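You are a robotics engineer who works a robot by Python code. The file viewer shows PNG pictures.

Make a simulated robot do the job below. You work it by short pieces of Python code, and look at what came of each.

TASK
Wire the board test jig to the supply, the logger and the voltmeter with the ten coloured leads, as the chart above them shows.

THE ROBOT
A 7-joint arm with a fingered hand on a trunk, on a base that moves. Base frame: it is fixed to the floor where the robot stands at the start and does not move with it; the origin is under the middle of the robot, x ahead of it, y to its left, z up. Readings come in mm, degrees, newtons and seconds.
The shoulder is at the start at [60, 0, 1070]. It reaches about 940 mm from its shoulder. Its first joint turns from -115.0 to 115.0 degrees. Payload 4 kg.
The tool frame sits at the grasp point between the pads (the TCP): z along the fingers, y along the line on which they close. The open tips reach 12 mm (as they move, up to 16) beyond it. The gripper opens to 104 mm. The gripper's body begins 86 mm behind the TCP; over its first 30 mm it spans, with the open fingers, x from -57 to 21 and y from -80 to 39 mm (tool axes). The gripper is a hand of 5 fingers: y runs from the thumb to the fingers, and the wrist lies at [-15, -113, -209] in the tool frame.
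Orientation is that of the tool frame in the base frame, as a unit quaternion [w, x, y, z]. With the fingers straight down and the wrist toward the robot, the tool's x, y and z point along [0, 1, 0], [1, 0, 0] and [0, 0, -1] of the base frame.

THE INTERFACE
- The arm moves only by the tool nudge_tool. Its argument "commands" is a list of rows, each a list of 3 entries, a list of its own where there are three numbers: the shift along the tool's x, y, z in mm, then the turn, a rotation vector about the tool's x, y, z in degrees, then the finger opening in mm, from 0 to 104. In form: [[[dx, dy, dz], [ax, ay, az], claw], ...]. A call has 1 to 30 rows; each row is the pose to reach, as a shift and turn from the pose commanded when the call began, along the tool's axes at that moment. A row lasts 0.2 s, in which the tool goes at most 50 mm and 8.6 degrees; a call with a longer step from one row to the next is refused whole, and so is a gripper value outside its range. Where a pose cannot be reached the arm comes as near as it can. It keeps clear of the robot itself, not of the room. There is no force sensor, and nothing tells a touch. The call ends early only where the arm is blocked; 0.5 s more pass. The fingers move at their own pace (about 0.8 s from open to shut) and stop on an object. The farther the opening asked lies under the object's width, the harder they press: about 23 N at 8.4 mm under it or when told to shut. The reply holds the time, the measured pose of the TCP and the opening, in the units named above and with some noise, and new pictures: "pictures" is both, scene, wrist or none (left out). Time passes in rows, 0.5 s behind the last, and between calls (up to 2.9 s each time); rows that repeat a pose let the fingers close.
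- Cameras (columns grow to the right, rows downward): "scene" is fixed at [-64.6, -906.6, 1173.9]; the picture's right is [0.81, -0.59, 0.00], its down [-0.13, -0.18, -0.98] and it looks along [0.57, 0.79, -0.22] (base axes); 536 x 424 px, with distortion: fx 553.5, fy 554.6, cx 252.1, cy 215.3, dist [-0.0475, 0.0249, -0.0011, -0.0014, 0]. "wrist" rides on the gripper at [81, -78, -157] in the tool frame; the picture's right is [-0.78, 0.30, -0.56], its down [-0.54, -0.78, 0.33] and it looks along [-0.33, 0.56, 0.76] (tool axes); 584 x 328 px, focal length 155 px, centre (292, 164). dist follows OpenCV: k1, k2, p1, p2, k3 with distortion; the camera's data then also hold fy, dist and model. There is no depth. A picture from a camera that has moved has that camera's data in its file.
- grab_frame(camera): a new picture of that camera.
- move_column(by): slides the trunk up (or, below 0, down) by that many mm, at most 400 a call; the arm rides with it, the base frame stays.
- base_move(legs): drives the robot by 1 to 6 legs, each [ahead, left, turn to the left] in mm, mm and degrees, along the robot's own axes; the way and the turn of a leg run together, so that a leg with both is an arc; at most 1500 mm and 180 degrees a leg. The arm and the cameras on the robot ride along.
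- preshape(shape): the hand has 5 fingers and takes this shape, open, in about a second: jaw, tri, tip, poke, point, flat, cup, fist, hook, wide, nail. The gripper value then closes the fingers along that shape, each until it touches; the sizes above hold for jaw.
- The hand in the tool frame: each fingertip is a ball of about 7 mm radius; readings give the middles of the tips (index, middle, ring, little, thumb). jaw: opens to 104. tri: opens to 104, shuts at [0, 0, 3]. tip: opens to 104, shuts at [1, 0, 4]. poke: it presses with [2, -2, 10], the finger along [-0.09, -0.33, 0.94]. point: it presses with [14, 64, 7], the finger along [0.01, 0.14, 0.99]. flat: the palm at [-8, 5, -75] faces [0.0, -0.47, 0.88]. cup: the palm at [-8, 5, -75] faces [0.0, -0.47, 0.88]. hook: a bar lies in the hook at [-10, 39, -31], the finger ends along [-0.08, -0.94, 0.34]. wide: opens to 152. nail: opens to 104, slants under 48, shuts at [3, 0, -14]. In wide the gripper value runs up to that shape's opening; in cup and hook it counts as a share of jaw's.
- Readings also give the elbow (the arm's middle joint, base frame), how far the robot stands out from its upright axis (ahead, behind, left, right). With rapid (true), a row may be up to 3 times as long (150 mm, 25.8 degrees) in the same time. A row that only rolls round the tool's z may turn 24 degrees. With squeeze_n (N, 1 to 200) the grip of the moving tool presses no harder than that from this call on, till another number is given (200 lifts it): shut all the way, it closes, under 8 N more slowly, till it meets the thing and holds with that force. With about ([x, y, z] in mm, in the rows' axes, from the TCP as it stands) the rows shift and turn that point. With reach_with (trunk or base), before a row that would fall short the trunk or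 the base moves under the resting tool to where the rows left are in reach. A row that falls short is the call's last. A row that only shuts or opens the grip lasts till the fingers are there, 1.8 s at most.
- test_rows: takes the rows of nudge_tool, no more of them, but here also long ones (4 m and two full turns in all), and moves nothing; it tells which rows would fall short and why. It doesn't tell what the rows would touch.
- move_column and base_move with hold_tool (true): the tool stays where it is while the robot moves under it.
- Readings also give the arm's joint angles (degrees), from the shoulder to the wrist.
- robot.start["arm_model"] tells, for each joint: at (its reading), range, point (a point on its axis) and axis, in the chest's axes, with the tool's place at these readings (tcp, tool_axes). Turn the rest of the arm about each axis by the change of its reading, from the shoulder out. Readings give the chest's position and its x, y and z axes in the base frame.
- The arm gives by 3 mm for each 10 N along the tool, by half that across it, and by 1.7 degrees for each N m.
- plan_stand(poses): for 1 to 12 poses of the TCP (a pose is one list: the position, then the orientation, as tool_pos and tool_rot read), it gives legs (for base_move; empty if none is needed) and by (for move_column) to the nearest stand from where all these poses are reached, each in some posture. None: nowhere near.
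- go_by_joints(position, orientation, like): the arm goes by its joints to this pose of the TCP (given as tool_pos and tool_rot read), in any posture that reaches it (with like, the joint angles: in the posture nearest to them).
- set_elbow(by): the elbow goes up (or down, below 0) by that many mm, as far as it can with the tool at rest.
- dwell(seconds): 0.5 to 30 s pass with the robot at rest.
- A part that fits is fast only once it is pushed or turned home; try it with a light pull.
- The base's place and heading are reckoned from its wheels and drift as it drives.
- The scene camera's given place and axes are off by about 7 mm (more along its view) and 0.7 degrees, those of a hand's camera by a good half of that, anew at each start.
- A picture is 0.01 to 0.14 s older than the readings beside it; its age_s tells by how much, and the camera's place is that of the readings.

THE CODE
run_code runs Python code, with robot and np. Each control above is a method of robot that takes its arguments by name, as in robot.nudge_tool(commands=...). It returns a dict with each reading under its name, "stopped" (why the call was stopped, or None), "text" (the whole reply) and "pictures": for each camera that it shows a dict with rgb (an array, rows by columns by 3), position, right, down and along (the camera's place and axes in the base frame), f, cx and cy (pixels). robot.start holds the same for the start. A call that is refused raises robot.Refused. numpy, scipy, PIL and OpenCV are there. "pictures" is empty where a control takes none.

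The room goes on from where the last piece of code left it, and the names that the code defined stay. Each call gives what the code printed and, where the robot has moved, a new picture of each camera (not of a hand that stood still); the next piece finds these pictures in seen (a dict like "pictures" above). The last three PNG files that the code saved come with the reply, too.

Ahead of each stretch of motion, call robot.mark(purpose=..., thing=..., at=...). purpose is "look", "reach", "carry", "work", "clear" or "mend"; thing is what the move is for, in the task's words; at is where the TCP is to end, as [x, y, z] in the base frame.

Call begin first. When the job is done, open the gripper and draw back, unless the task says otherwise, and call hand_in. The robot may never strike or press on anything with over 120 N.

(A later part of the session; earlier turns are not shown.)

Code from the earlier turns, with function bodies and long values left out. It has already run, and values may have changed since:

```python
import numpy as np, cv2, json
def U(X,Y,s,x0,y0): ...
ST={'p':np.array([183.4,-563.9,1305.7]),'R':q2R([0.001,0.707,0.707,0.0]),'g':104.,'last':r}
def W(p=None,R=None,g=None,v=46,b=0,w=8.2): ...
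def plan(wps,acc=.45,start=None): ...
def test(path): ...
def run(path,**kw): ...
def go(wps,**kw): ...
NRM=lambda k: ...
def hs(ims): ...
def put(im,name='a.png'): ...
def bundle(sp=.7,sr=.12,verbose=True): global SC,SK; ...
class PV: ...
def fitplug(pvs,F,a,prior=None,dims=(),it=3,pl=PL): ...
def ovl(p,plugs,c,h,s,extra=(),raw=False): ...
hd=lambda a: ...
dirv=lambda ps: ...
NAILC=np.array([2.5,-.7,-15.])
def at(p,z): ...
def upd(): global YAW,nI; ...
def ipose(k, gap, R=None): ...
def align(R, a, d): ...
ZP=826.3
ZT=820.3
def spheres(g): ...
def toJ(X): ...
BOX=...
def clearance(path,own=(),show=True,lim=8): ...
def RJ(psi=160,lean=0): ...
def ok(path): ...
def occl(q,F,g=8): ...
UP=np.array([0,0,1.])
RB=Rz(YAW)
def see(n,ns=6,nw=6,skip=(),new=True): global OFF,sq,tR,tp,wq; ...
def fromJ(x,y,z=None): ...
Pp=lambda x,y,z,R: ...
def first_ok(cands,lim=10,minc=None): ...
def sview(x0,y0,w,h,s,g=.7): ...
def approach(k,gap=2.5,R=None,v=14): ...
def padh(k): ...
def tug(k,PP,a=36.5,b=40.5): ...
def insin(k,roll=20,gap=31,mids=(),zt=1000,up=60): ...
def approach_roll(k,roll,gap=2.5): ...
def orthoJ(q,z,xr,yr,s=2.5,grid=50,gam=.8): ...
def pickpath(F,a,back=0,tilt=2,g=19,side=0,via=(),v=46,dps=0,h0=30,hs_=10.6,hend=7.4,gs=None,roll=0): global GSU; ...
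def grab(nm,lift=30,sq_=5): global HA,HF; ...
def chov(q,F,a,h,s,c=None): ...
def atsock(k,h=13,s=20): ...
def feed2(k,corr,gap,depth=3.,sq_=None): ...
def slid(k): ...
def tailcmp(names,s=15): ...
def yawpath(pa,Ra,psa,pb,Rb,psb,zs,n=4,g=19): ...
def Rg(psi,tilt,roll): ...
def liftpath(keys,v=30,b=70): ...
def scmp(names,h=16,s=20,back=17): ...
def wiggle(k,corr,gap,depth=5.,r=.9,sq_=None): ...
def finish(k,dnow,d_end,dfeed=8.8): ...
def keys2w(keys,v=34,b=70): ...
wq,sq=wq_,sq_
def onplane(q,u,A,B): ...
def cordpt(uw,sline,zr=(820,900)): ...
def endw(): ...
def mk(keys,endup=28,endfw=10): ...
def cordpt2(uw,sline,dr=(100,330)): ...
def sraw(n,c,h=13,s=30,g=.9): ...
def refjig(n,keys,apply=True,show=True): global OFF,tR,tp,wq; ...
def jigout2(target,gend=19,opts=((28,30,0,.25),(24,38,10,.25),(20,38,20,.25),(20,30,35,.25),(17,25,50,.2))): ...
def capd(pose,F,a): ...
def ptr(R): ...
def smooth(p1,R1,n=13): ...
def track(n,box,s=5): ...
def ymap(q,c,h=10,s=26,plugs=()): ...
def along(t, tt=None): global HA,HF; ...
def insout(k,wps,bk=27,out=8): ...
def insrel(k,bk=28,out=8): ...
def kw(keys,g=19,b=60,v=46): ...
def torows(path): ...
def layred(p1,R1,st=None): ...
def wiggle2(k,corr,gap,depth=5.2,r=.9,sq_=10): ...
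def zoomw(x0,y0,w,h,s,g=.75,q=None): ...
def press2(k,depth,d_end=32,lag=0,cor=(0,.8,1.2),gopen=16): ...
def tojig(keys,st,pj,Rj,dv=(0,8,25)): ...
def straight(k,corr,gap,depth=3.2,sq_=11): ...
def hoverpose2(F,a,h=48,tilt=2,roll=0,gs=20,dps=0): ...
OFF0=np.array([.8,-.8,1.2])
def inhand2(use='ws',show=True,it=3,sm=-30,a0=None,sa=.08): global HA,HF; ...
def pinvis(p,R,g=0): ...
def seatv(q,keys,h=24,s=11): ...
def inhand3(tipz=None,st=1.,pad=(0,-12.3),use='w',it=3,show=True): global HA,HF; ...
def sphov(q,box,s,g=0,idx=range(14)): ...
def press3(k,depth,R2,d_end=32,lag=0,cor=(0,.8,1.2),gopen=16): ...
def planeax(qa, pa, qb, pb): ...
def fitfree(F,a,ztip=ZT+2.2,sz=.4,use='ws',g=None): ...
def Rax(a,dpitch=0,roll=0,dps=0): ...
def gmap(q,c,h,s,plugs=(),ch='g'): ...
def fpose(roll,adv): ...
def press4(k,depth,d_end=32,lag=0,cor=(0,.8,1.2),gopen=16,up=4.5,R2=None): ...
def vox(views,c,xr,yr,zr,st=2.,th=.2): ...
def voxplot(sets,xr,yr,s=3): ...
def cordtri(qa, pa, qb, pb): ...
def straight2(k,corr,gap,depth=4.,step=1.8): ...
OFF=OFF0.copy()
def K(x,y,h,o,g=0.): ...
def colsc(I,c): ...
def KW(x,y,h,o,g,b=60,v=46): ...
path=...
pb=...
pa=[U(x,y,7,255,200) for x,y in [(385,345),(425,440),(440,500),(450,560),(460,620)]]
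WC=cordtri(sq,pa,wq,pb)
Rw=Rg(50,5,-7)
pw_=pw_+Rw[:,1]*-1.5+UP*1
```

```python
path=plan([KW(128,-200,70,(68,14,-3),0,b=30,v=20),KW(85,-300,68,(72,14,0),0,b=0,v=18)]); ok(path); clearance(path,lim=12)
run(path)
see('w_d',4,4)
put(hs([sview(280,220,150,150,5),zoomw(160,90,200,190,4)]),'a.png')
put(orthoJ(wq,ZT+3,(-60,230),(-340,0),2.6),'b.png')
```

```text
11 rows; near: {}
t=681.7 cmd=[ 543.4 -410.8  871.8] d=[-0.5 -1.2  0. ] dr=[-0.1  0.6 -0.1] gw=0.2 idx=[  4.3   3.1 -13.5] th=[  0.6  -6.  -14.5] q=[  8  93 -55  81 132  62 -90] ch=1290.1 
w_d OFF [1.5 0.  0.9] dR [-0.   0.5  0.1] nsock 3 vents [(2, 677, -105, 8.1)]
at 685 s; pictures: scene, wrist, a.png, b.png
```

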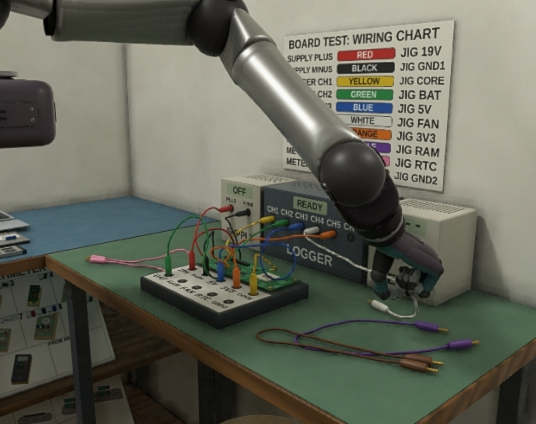

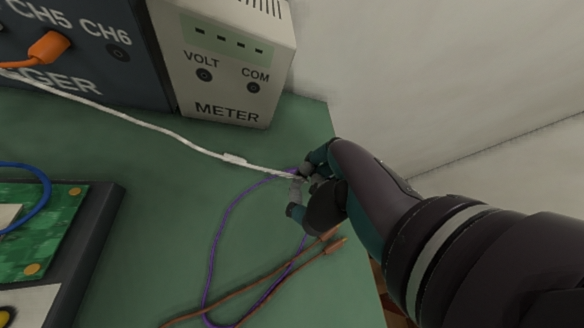

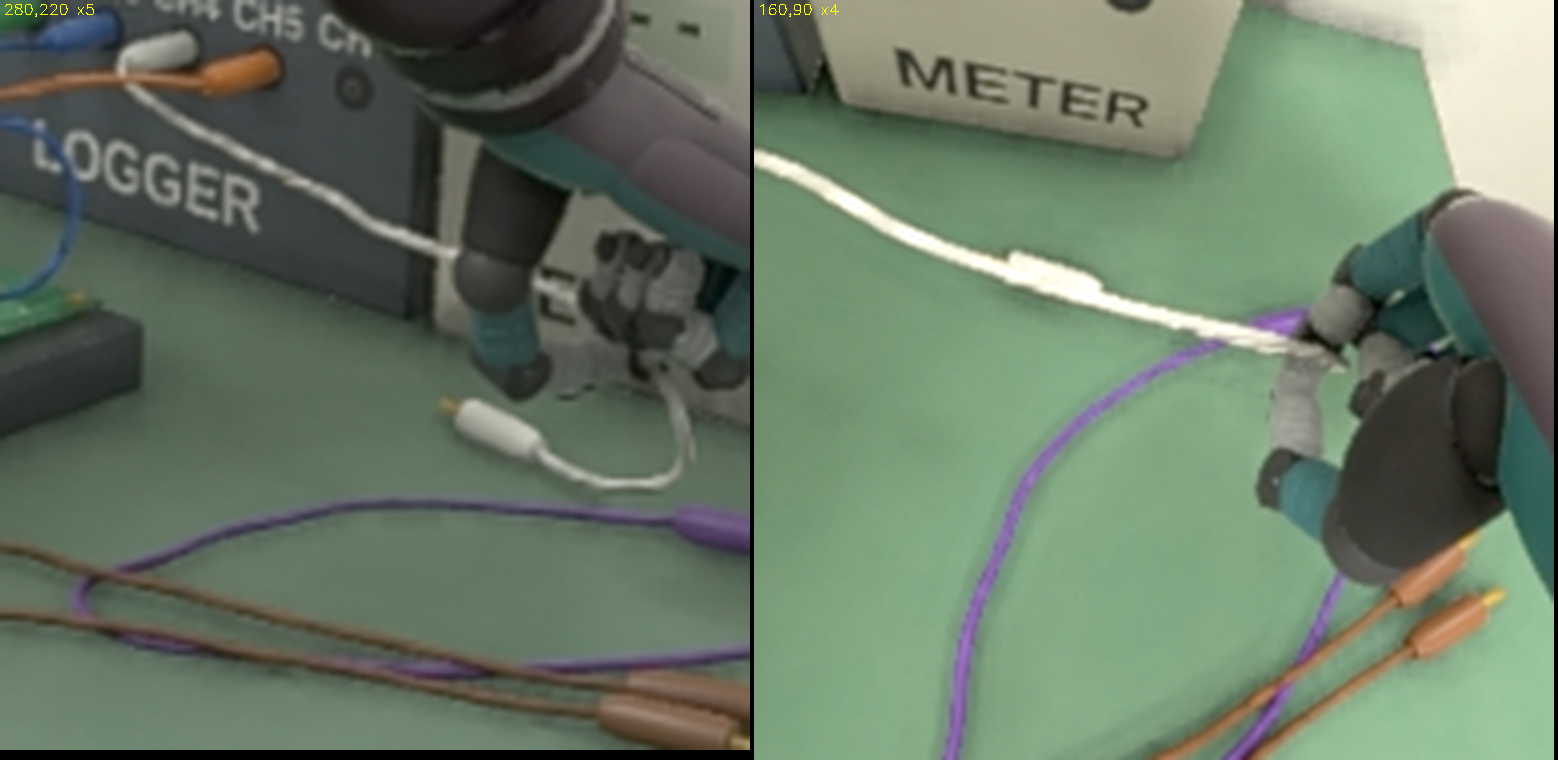

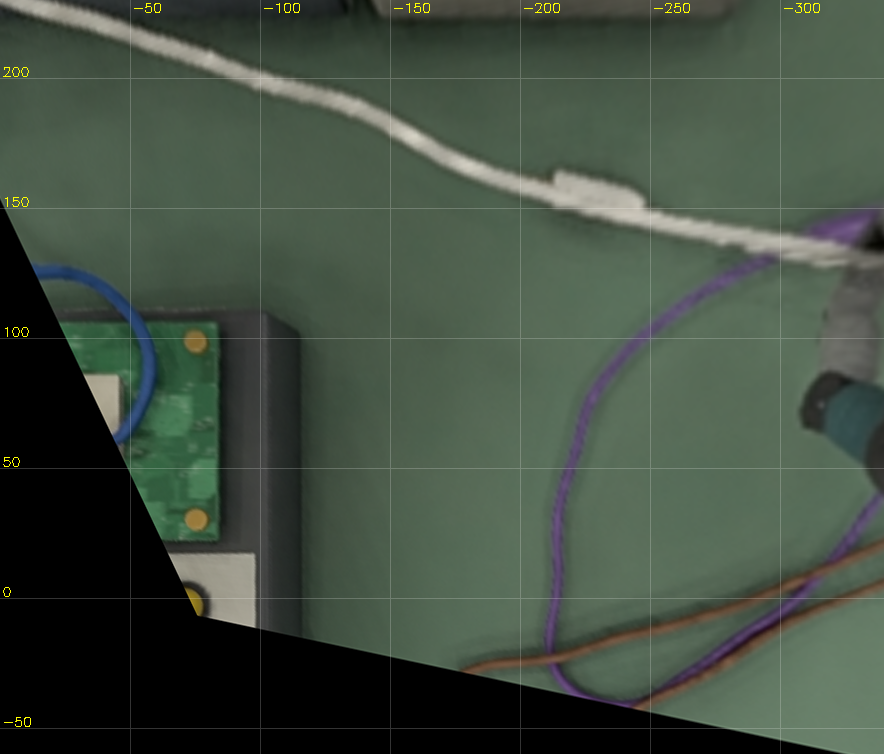

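```python
path=plan([KW(52,-287,30,(92,8,0),0,b=0,v=14)]); p1,R1,_=path[-1]
path2=[(p1,R1,68.)]+plan([W(p1+UP*50+RB@[12,8,0],R1,68,v=22)],start=dict(p=p1,R=R1,g=68.))
ok(path+path2); clearance(path+path2,lim=10)
run(path)
robot.mark(purpose='clear',thing='white lead (cord)',at=[float(v) for v in path2[-1][0]])
run(path2,squeeze_n=200)
see('w_r',6,6)
put(hs([sview(280,220,170,160,5),zoomw(160,90,200,190,4)]),'a.png')
put(orthoJ(wq,ZT+3,(-60,230),(-360,-20),2.6),'b.png')
```

```text
11 rows; near: {}
t=688.8 cmd=[ 508.4 -402.8  834.2] d=[ 1.1 -0.1  1.3] dr=[ 0.   0.3 -0.4] gw=0.2 idx=[  4.3   3.1 -13.5] th=[  0.6  -6.  -14.5] q=[  10   99  -57   78  132   71 -108] ch=1289.7 
t=691.0 cmd=[ 519.5 -393.6  884.2] d=[-0.5  0.9  0.6] dr=[ 0.1  0.4 -0.2] gw=68.9 idx=[-0.1 40.5  1.2] th=[  0.3 -41.9   0. ] q=[   6   93  -60   83  128   73 -106] ch=1287.3 
w_r OFF [0.3 0.  0.5] dR [ 0.1  0.3 -0.1] nsock 3 vents [(2, 206, -90, 5.8)]
at 691 s; pictures: scene, wrist, a.png, b.png
```

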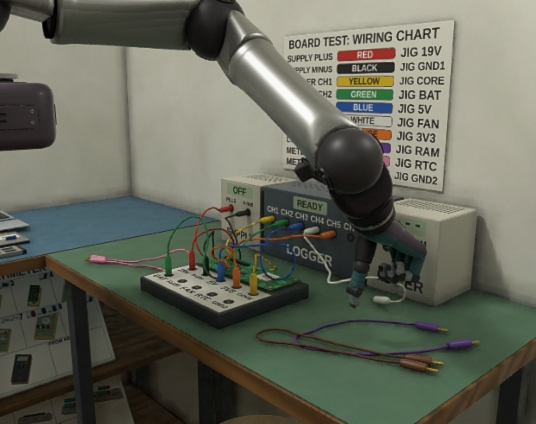

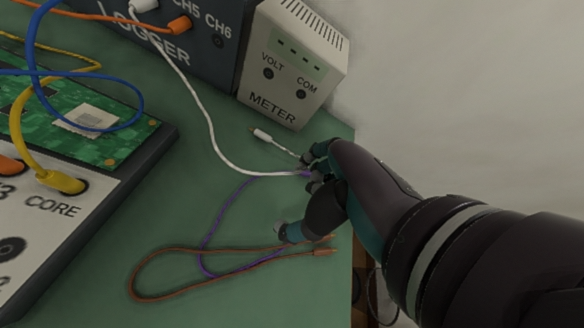

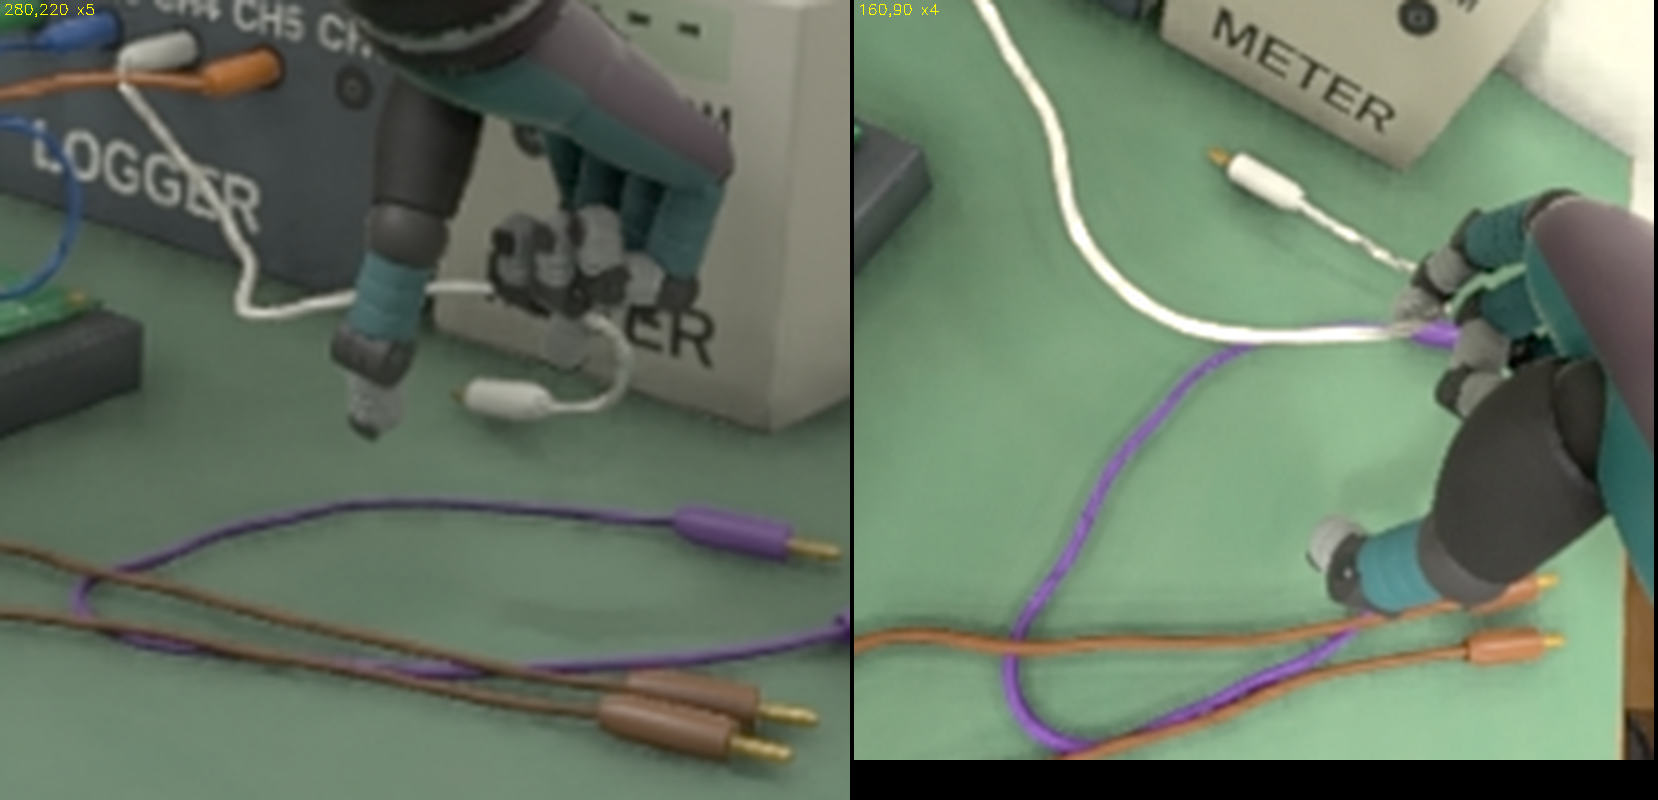

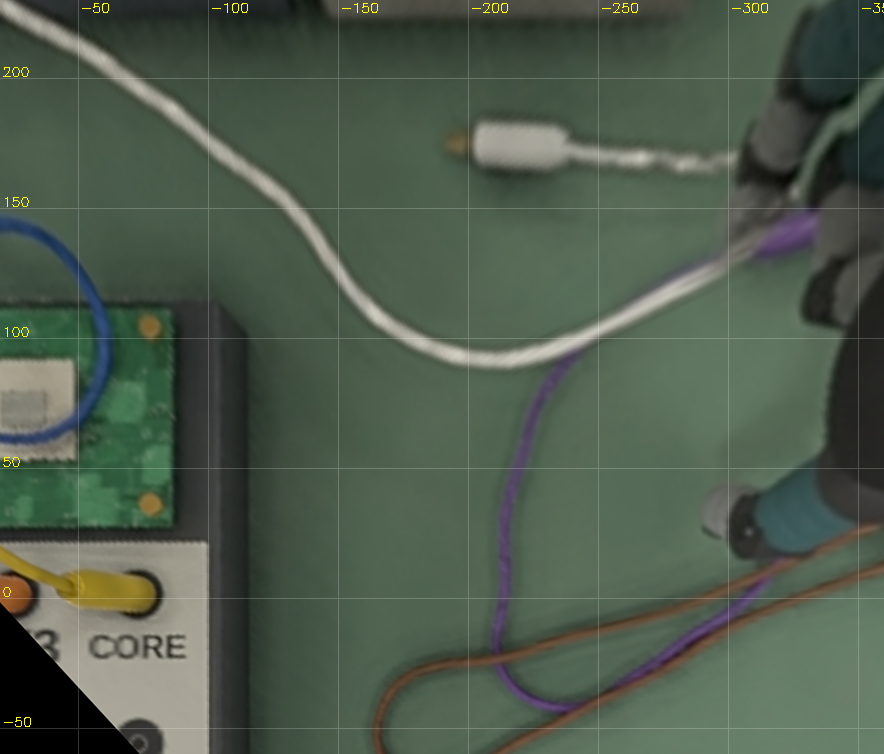

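```python
p0,R0=ST['p'],ST['R']; tipw=p0+R0@np.array([0,40.5,1.2])
R1=Rg(92,8,21); p1=tipw+RB@[-4,4,8]-R1@np.array([0,55,2])
path=plan([W(p1,R1,97,v=20,b=6),W(p1+UP*22+RB@[6,6,0],R1,97,v=16)]); ok(path)
print('thumb tip height',[(p+R@np.array([0,-g/2-7,2]))[2].round()-ZT for p,R,g in path])
robot.mark(purpose='mend',thing='white cord off the index finger',at=[float(v) for v in path[-1][0]])
run(path)
see('w_s',6,6)
put(hs([sview(280,220,170,160,5),zoomw(160,90,200,190,4)]),'a.png')
put(orthoJ(wq,ZT+3,(-60,230),(-360,-20),2.6),'b.png')
```

```text
thumb tip height [np.float64(59.700000000000045), np.float64(53.700000000000045), np.float64(42.700000000000045), np.float64(34.700000000000045), np.float64(44.700000000000045), np.float64(53.700000000000045)]
t=692.8 cmd=[ 508.8 -381.2  895.3] d=[-0.8 -0.1 -0.4] dr=[ 0.1  0.6 -0.2] gw=96.0 idx=[ 0.6 54.4  3.5] th=[ -0.8 -55.8   3.5] q=[  13   90  -46   93  144   83 -129] ch=1290.5 
w_s OFF [-0.1 -0.2  0.6] dR [0.1 0.5 0. ] nsock 3 vents []
at 693 s; pictures: scene, wrist, a.png, b.png
```

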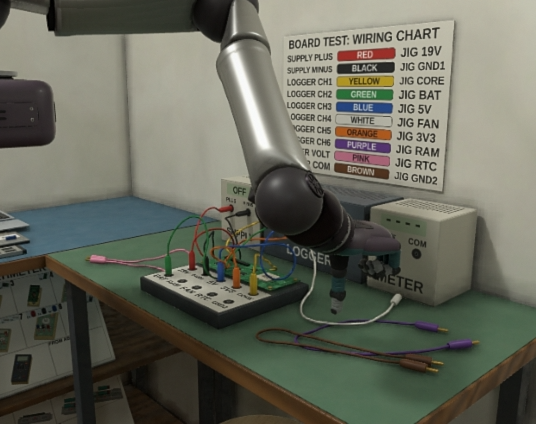

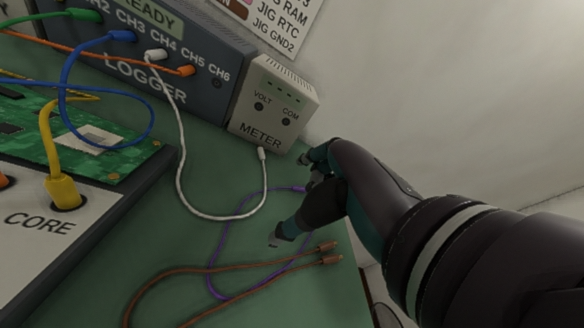

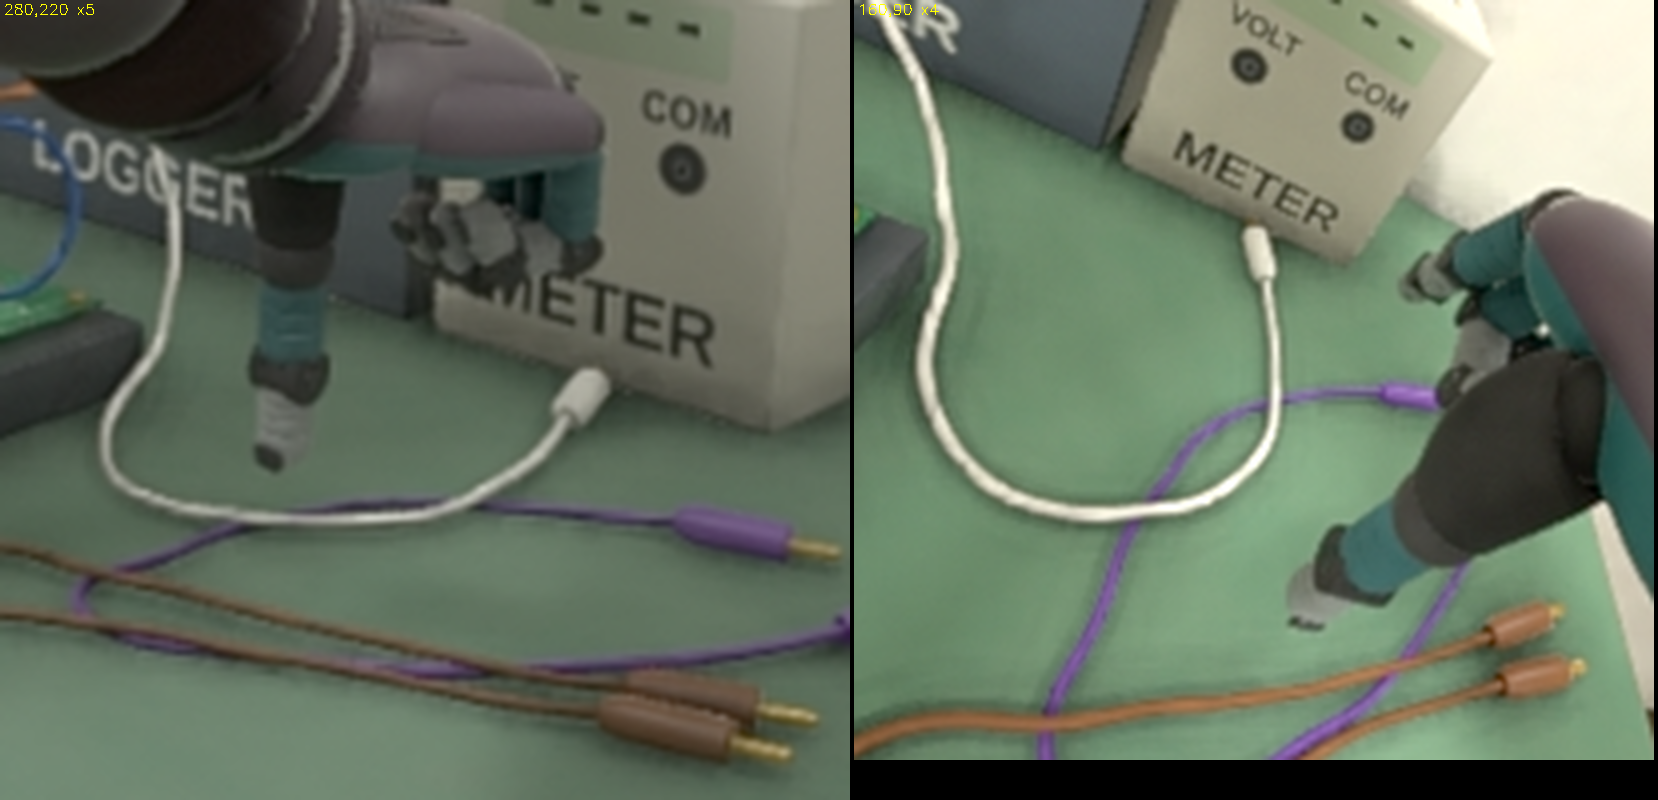

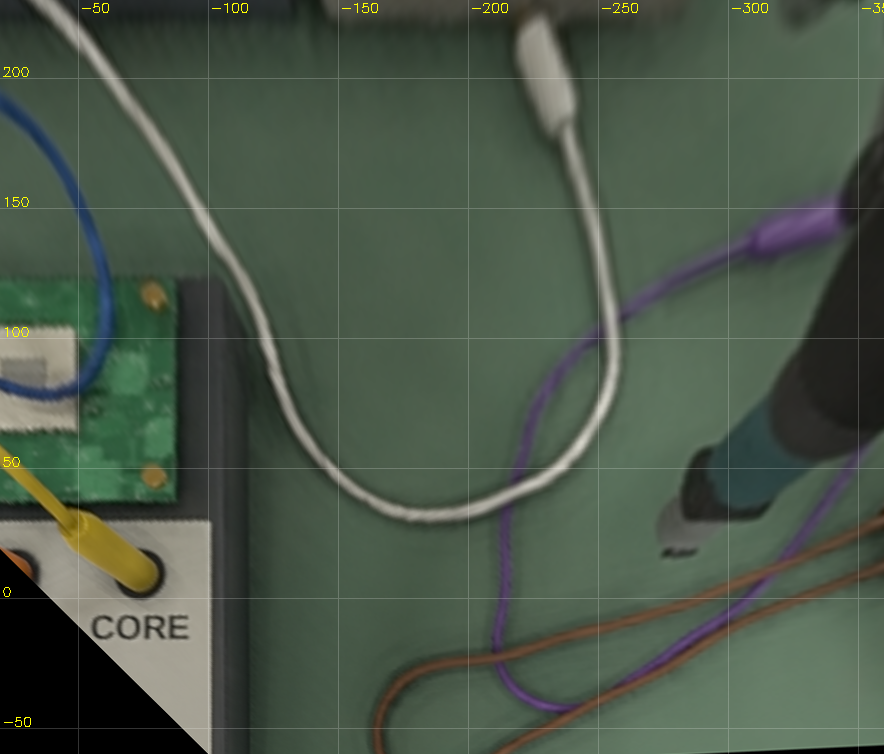

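```python
Fw=fromJ(209,-226,ZP); aw=dirv(YAW+17)
pv=[PV(wq,Fw,aw,(),smax=0),PV(sq,Fw,aw,(),smax=0)]
o=fitplug(pv,Fw,aw,lambda F_,a_:np.array([(F_[2]-ZP)/1.5]),it=3); Fw,aw=o[:2]; print(toJ(Fw),hd(aw),aw[2],o[3],o[4])
put(hs([ovl(wq,[(Fw,aw)],Fw-8*aw,16,16),ovl(sq,[(Fw,aw)],Fw-8*aw,16,16)]))
for tilt in (10,13,16):
  for dps in (0,6):
    for roll in (-3,4):
        R=Rg(hd(aw)+dps,tilt,roll); p=at(Fw-23*dirv(hd(aw)),ZT+7.6)-R@NAILC-OFF
        w=clearance([(p,R,18.)],show=False); print(tilt,dps,roll,w['instr'],w['bench'])
```

```text
[ 209.71 -224.23  -19.91] 26.623861925721275 -0.051139796677991706 [0.73 0.46 0.47 0.33 0.47] [9.4, 12.9]
10 0 -3 (5.2, 0, (9, 51, -36)) (-2.4, 0, (1, -35, -13))
10 0 4 (4.2, 0, (84, -83, -164)) (-6.5, 0, (1, -35, -13))
10 6 -3 (0.2, 0, (9, 51, -36)) (-2.4, 0, (1, -35, -13))
10 6 4 (2.4, 0, (9, 51, -36)) (-6.5, 0, (1, -35, -13))
13 0 -3 (6.1, 0, (9, 51, -36)) (-2.4, 0, (1, -35, -13))
13 0 4 (8.4, 0, (9, 51, -36)) (-6.5, 0, (1, -35, -13))
13 6 -3 (1.1, 0, (9, 51, -36)) (-2.4, 0, (1, -35, -13))
13 6 4 (3.6, 0, (9, 51, -36)) (-6.5, 0, (1, -35, -13))
16 0 -3 (7.0, 0, (9, 51, -36)) (-2.5, 0, (1, -35, -13))
16 0 4 (9.6, 0, (9, 51, -36)) (-6.6, 0, (1, -35, -13))
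16 6 -3 (2.0, 0, (9, 51, -36)) (-2.5, 0, (1, -35, -13))
16 6 4 (4.8, 0, (9, 51, -36)) (-6.6, 0, (1, -35, -13))
at 693 s; pictures: a.png
```

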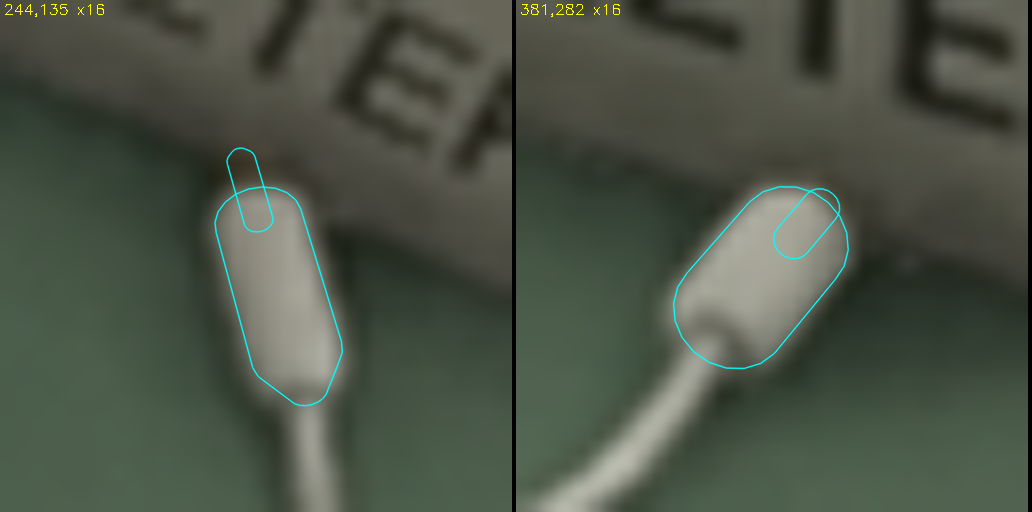

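```python
OFF=OFF0.copy()
Rw=Rg(hd(aw)-2,12,-2); pw_=at(Fw-23.5*dirv(hd(aw)),ZT+8)-Rw@NAILC-OFF
hov=pw_+UP*38-dirv(hd(aw))*8
S_=spheres(18); C=toJ(pw_+OFF+S_[:,:3]@Rw.T); lo,hi=BOX['instr']; d=np.linalg.norm(np.maximum(np.maximum(np.array(lo)-C,C-np.array(hi)),0),axis=1)-S_[:,3]
print([(S_[j,:3].tolist(),d[j].round(1)) for j in np.argsort(d)[:5]])
path=plan([KW(130,-255,85,(50,11,4),40,b=40,v=36),W(hov,Rw,18,v=24)]); clearance(path,lim=15)
HF=np.array([26,-1,-7.5]); HA=np.array([.97,0,.24])
idx=np.linspace(0,len(path)-1,5).round().astype(int)
pre=[path[i] for i in idx]+[(pw_,Rw,18.),(pw_+UP*30-dirv(20)*20,Rw,0.)]
for psi in (180,195):
    R=align(RJ(psi),HA,UP*-1); end=[(ipose('FAN',g_,R)-OFF0,R,0.) for g_ in (70,34,-10)]
    for nm,mid in (('a',[K(130,-200,130,(60,5,0)),K(90,-130,230,(110,-15,0)),K(40,-60,270,(150,-45,0)),K(-20,-20,200,(psi-10,-70,0))]),('b',[K(120,-220,120,(70,5,0)),K(80,-190,200,(120,0,0)),K(50,-130,250,(165,-15,0)),K(0,-60,230,(psi,-50,0))])):
        print(psi,nm,test(pre+mid+end)[:230].replace('\n',' | '))
```

```text
[([9.0, 51.0, -36.0], np.float64(8.2)), ([84.0, -83.0, -164.0], np.float64(11.4)), ([7.0, 41.5, -28.0], np.float64(12.7)), ([11.0, 36.0, -51.0], np.float64(14.1)), ([5.0, 32.0, -21.0], np.float64(16.4))]
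11 rows; near: {}
180 a would fall short: row 11, 12, 13, 14 (row 11: joint 5, 7 at its end (1 is at the shoulder); short by 69.0 mm and 24.0 degrees; another posture of the arm reaches the last pose; with reach_with the robot looks for a place from whic
180 b would fall short: row 11, 12, 13, 14 (row 11: joint 6, 7 at its end (1 is at the shoulder); short by 60.0 mm and 28.0 degrees; another posture of the arm reaches the last pose; with reach_with the robot looks for a place from whic
195 a would fall short: row 11, 12, 13, 14 (row 11: joint 5, 6, 7 at its end (1 is at the shoulder); short by 71.0 mm and 33.0 degrees; another posture of the arm reaches the last pose; with reach_with the robot looks for a place from w
195 b would fall short: row 11, 12, 13, 14 (row 11: joint 6, 7 at its end (1 is at the shoulder); short by 69.0 mm and 38.0 degrees; another posture of the arm reaches the last pose; with reach_with the robot looks for a place from whic
at 693 s; pictures: scene, wrist
```

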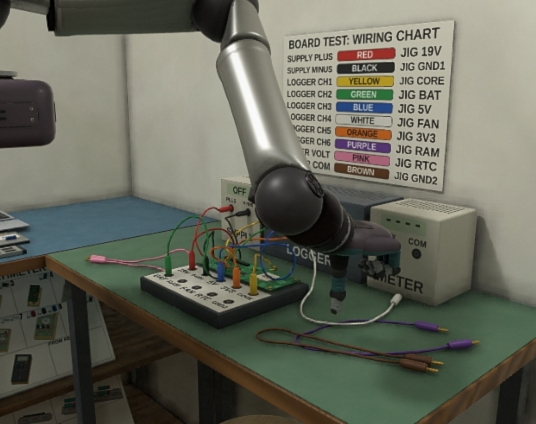

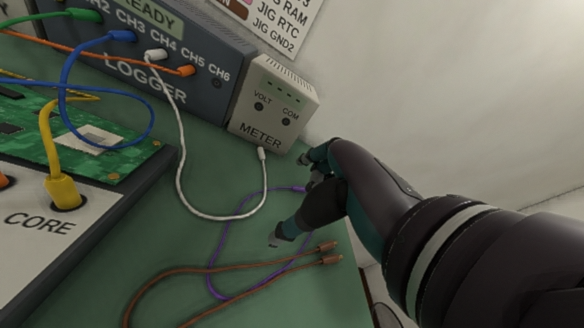

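```python
for psi in (180,195):
    R=align(RJ(psi),HA,UP*-1); end=[(ipose('FAN',g_,R)-OFF0,R,0.) for g_ in (70,34,-10)]
    for nm,mid in (('a',[K(120,-225,130,(-25,5,0)),K(90,-170,210,(-80,-5,0)),K(50,-90,250,(-130,-25,0)),K(-15,-25,210,(psi-350,-62,0))]),('b',[K(120,-225,130,(-25,0,0)),K(85,-150,220,(-85,-20,0)),K(30,-60,240,(-140,-45,0)),K(-30,-10,180,(psi-355,-72,0))])):
        print(psi,nm,test(pre+mid+end)[:230].replace('\n',' | ')); clearance(mid+end,lim=15)
```

```text
180 a every row is in reach | fingertips at the last pose, as now bent (base frame): [[394.0, -71.0, 875.0], [347.0, -129.0, 896.0], [343.0, -132.0, 914.0], [339.0, -133.0, 926.0], [393.0, -181.0, 875.0]]
7 rows; near: {}
180 b every row is in reach | fingertips at the last pose, as now bent (base frame): [[394.0, -71.0, 875.0], [347.0, -129.0, 896.0], [343.0, -132.0, 914.0], [339.0, -133.0, 926.0], [393.0, -181.0, 875.0]]
7 rows; near: {}
195 a every row is in reach | fingertips at the last pose, as now bent (base frame): [[380.0, -68.0, 875.0], [349.0, -137.0, 896.0], [346.0, -140.0, 914.0], [342.0, -142.0, 926.0], [407.0, -175.0, 875.0]]
7 rows; near: {}
195 b every row is in reach | fingertips at the last pose, as now bent (base frame): [[380.0, -68.0, 875.0], [349.0, -137.0, 896.0], [346.0, -140.0, 914.0], [342.0, -142.0, 926.0], [407.0, -175.0, 875.0]]
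7 rows; near: {}
at 693 s; pictures: scene, wrist
```

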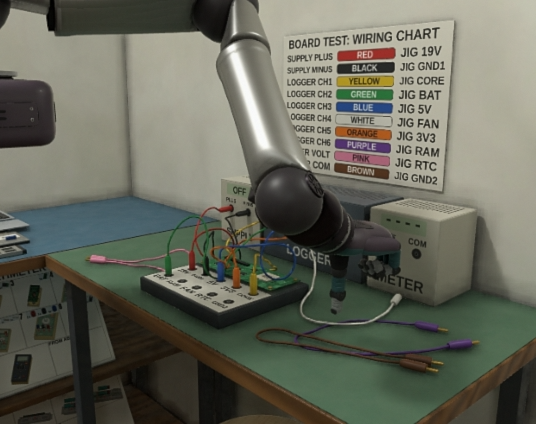

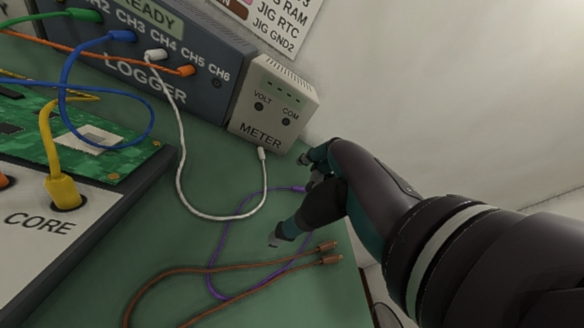

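```python
robot.mark(purpose='reach',thing='white plug (second)',at=[float(v) for v in pw_])
ok(path); run(path)
see('w_p',6,7)
pv=[PV(wq,Fw,aw,occl(wq,Fw,18)),PV(sq,Fw,aw,occl(sq,Fw,18),smax=0)]
o=fitplug(pv,Fw,aw,lambda F_,a_:np.array([(F_[2]-ZP)/.5]),it=3); Fw,aw=o[:2]; print(toJ(Fw),hd(aw),aw[2],o[3],o[4])
put(hs([ovl(wq,[(Fw,aw)],Fw-8*aw,24,11),ovl(sq,[(Fw,aw)],Fw-8*aw,16,16)]))
put(sview(330,190,130,140,6),'b.png')
```

```text
t=695.6 cmd=[ 631.4 -336.7  849.9] d=[ 0.1 -0.6  0.2] dr=[ 0.1  0.1 -0.2] gw=19.3 idx=[  3.3  13.6 -14.5] th=[  2.8 -17.9 -16. ] q=[  0  82 -30  76 151   3 -79] ch=1289.3 
w_p OFF [1.  0.6 1.2] dR [-0.1  0.  -0. ] nsock 0 vents [(2, 800, -103, 6.1)]
[ 209.08 -224.42  -20.01] 25.509084616025884 -0.044995121633287644 [0.2  0.18 0.34 0.21 0.4 ] [6.6, 10.8]
at 696 s; pictures: scene, wrist, a.png, b.png
```

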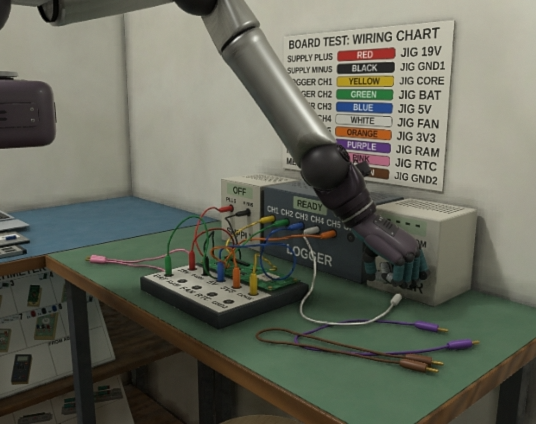

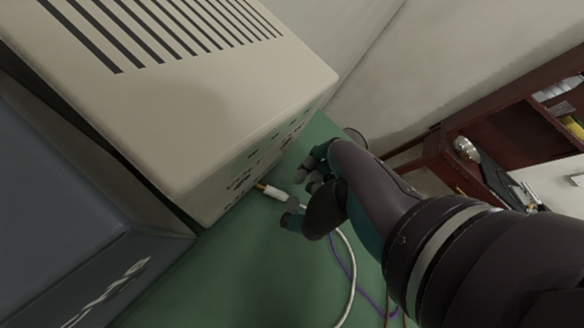

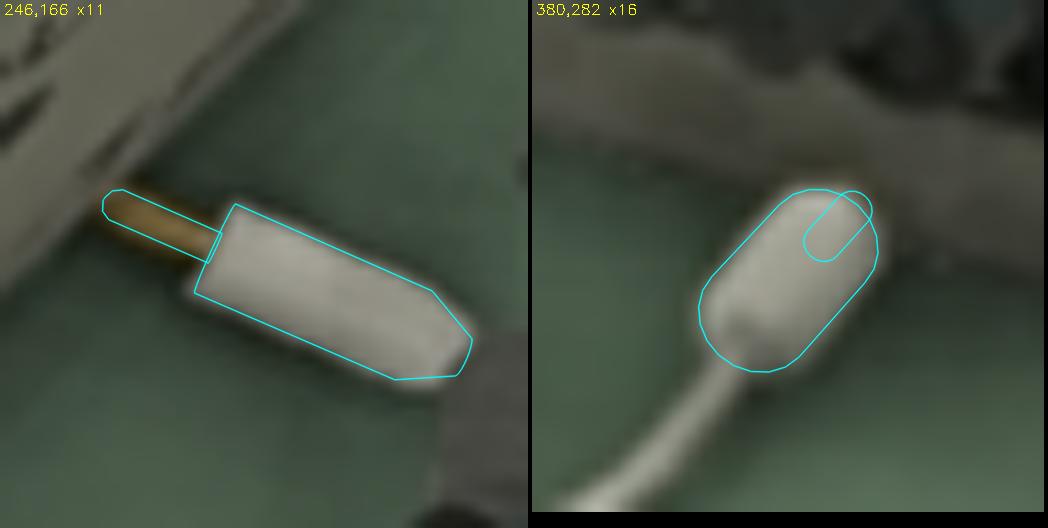

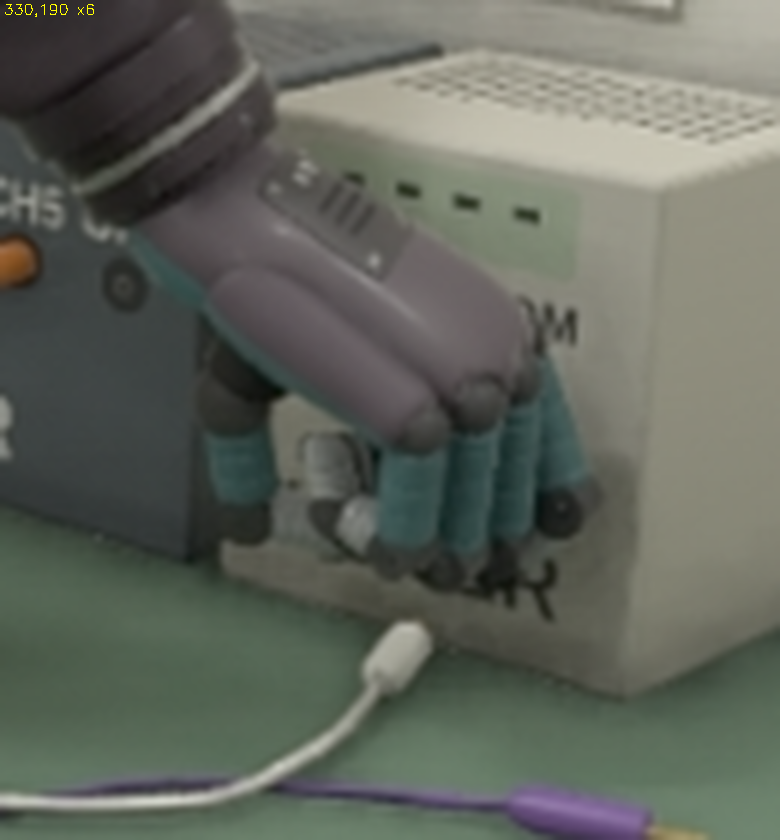

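```python
Rw=Rg(hd(aw)-1,12,-2); pw_=at(Fw-23*dirv(hd(aw)),ZT+8)-Rw@NAILC-OFF+Rw[:,1]*.6
path=plan([W(pw_+UP*9-dirv(hd(aw))*1.5,Rw,21.5,v=14,b=3),W(pw_,Rw,21.5,v=4)]); clearance(path,lim=10); ok(path); run(path)
p=ST['p']; R=ST['R']; run([(p,R,0.),(p,R,0.)],squeeze_n=5)
robot.mark(purpose='carry',thing='white plug to FAN',at=[float(v) for v in SK['FAN']+UP*70])
go([W(p+UP*24-dirv(hd(aw))*14,None,0,v=9)]); see('w_g',4,7)
HF=np.array([25.5,-1,-7.5]); HA=np.array([.97,0,.24])
F,a=inhand3(None,3.,pad=(-.5,-13.3))
```

```text
5 rows; near: {'bench': (-2.6, 4, (1, -36, -13)), 'instr': (8.0, 4, (9, 52, -36))}
t=697.0 cmd=[ 638.3 -334.7  811.9] d=[-0.6 -1.2  0.7] dr=[ 0.1  0.2 -0.2] gw=21.8 idx=[  3.6  18.9 -13.6] th=[  2.1 -18.1 -15.7] q=[ -1  88 -30  70 151   2 -76] ch=1289.3 
t=698.7 cmd=[ 638.3 -334.7  811.9] d=[-1.1 -1.   0.5] dr=[ 0.1  0.2 -0.2] gw=7.8 idx=[  4.2   9.4 -13.6] th=[  3.4 -13.4 -14.5] q=[ -1  88 -30  70 151   2 -76] ch=1289.3 
t=700.5 cmd=[ 625.6 -340.8  835.9] d=[ 0.1 -0.4  0.9] dr=[ 0.1  0.2 -0.2] gw=8.5 idx=[  4.2   9.4 -13.6] th=[  3.4 -13.4 -14.5] q=[ -1  84 -31  76 150   4 -76] ch=1289.3 
w_g OFF [1.1 0.6 1.2] dR [-0.1  0.1  0.1] nsock 0 vents [(2, 800, -102, 4.7)]
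HF [25.02 -2.41 -7.32] HA [ 0.97 -0.04  0.25] tip [39.54 -3.06 -3.62] at pads [  3.    -1.44 -12.93] sd [0.29 0.57 1.28 0.55 1.15] [16.9]
at 701 s; pictures: scene, wrist, a.png
```

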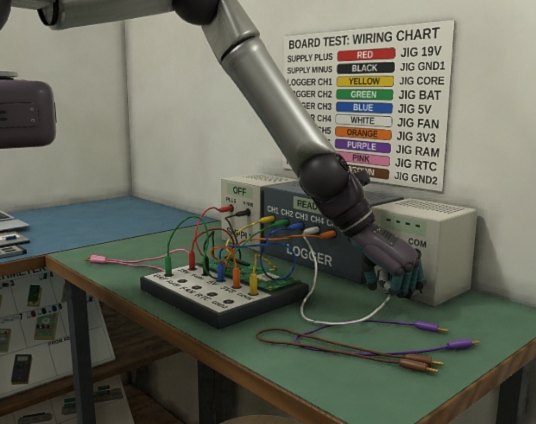

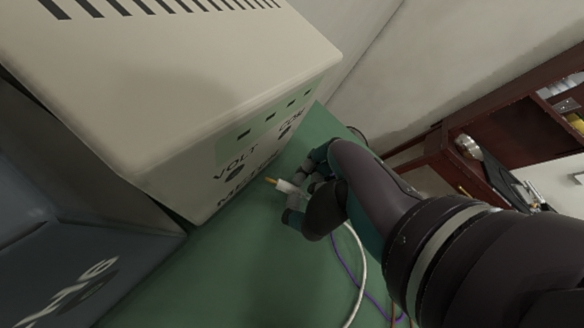

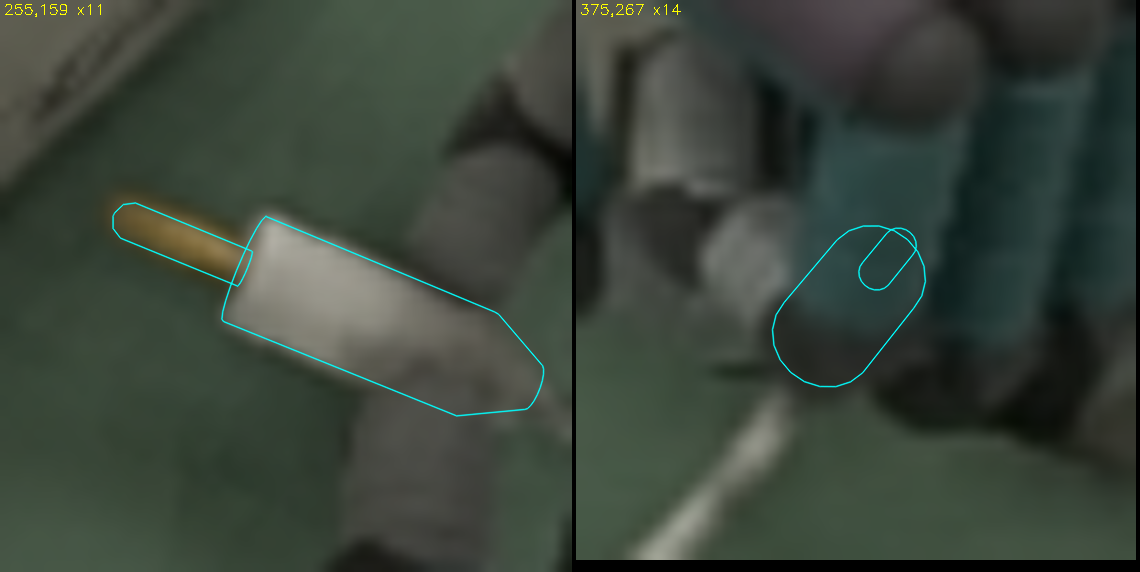

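```python
k='FAN'; OFF=OFF0.copy()
def jigpath(k,psi,mid,gap=34,dv=(-4,-2,30)):
    Rj=align(RJ(psi),HA,-NRM(k)); pj=ipose(k,gap,Rj)-OFF0
    w=[KW(*m,0,b=70,v=36) for m in mid]; w[0]['v']=26; w[0]['b']=40
    return plan(w+[W(pj+RB@np.array(dv,float),Rj,0,v=30,b=18),W(pj,Rj,0,v=14)])
cands=[jigpath(k,psi,m) for psi in (186,195) for m in ([(125,-228,125,(-20,6,0)),(90,-160,215,(-80,-8,0)),(45,-75,255,(-130,-30,0)),(-20,-20,205,(psi-350,-60,0))],[(125,-228,125,(-20,6,0)),(85,-150,220,(-85,-20,0)),(30,-60,240,(-140,-45,0)),(-30,-10,185,(psi-355,-66,0))])]
path=first_ok([c+[(c[-1][0]-UP*46,c[-1][1],0.)] for c in cands],lim=12)[:-1]
run(path,squeeze_n=11)
see('w_j',8,7)
refjig('w_j',('GND1','5V','3V3','BAT'),apply=False)
F,a=inhand2(a0=HA.copy())
put(hs([sview(130,180,220,150,4),zoomw(200,90,170,170,4)]),'b.png')
put(seatv(wq,['BAT','19V','GND1','5V'],18,11),'c.png')
```

```text
variant 0 33 rows; near: {}
t=704.3 cmd=[ 521.2 -246.6 1027.6] d=[-0.  -0.7  1.5] dr=[0.1 0.3 0. ] gw=6.3 idx=[  4.2   9.4 -13.6] th=[  4.2 -13.9 -15.5] q=[ 34  67  33  64 155 -94  -6] ch=1287.4 
t=707.8 cmd=[ 389.  -123.3  917.1] d=[ 6.  -5.2 49.8] dr=[-1.3  4.1  2.4] gw=6.2 idx=[  4.2   9.4 -13.6] th=[  3.  -13.7 -14.8] q=[112 106  46 123 164 -22 -19] ch=1289.5 
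w_j OFF [ 5.4 -6.  50. ] dR [-1.2  4.1  2.7] nsock 5 vents []
w_j seated plugs seem shifted by y [-0.21  0.46  0.26  0.83]
HF [25.92 -0.85 -5.33] HA [0.98 0.01 0.21] tip [40.57 -0.64 -2.14] at pads [  3.    -1.17 -10.32] sd [0.74 0.6  0.33 0.59 0.74] [14.2, 8.6]
at 708 s; pictures: scene, wrist, a.png, b.png, c.png
```

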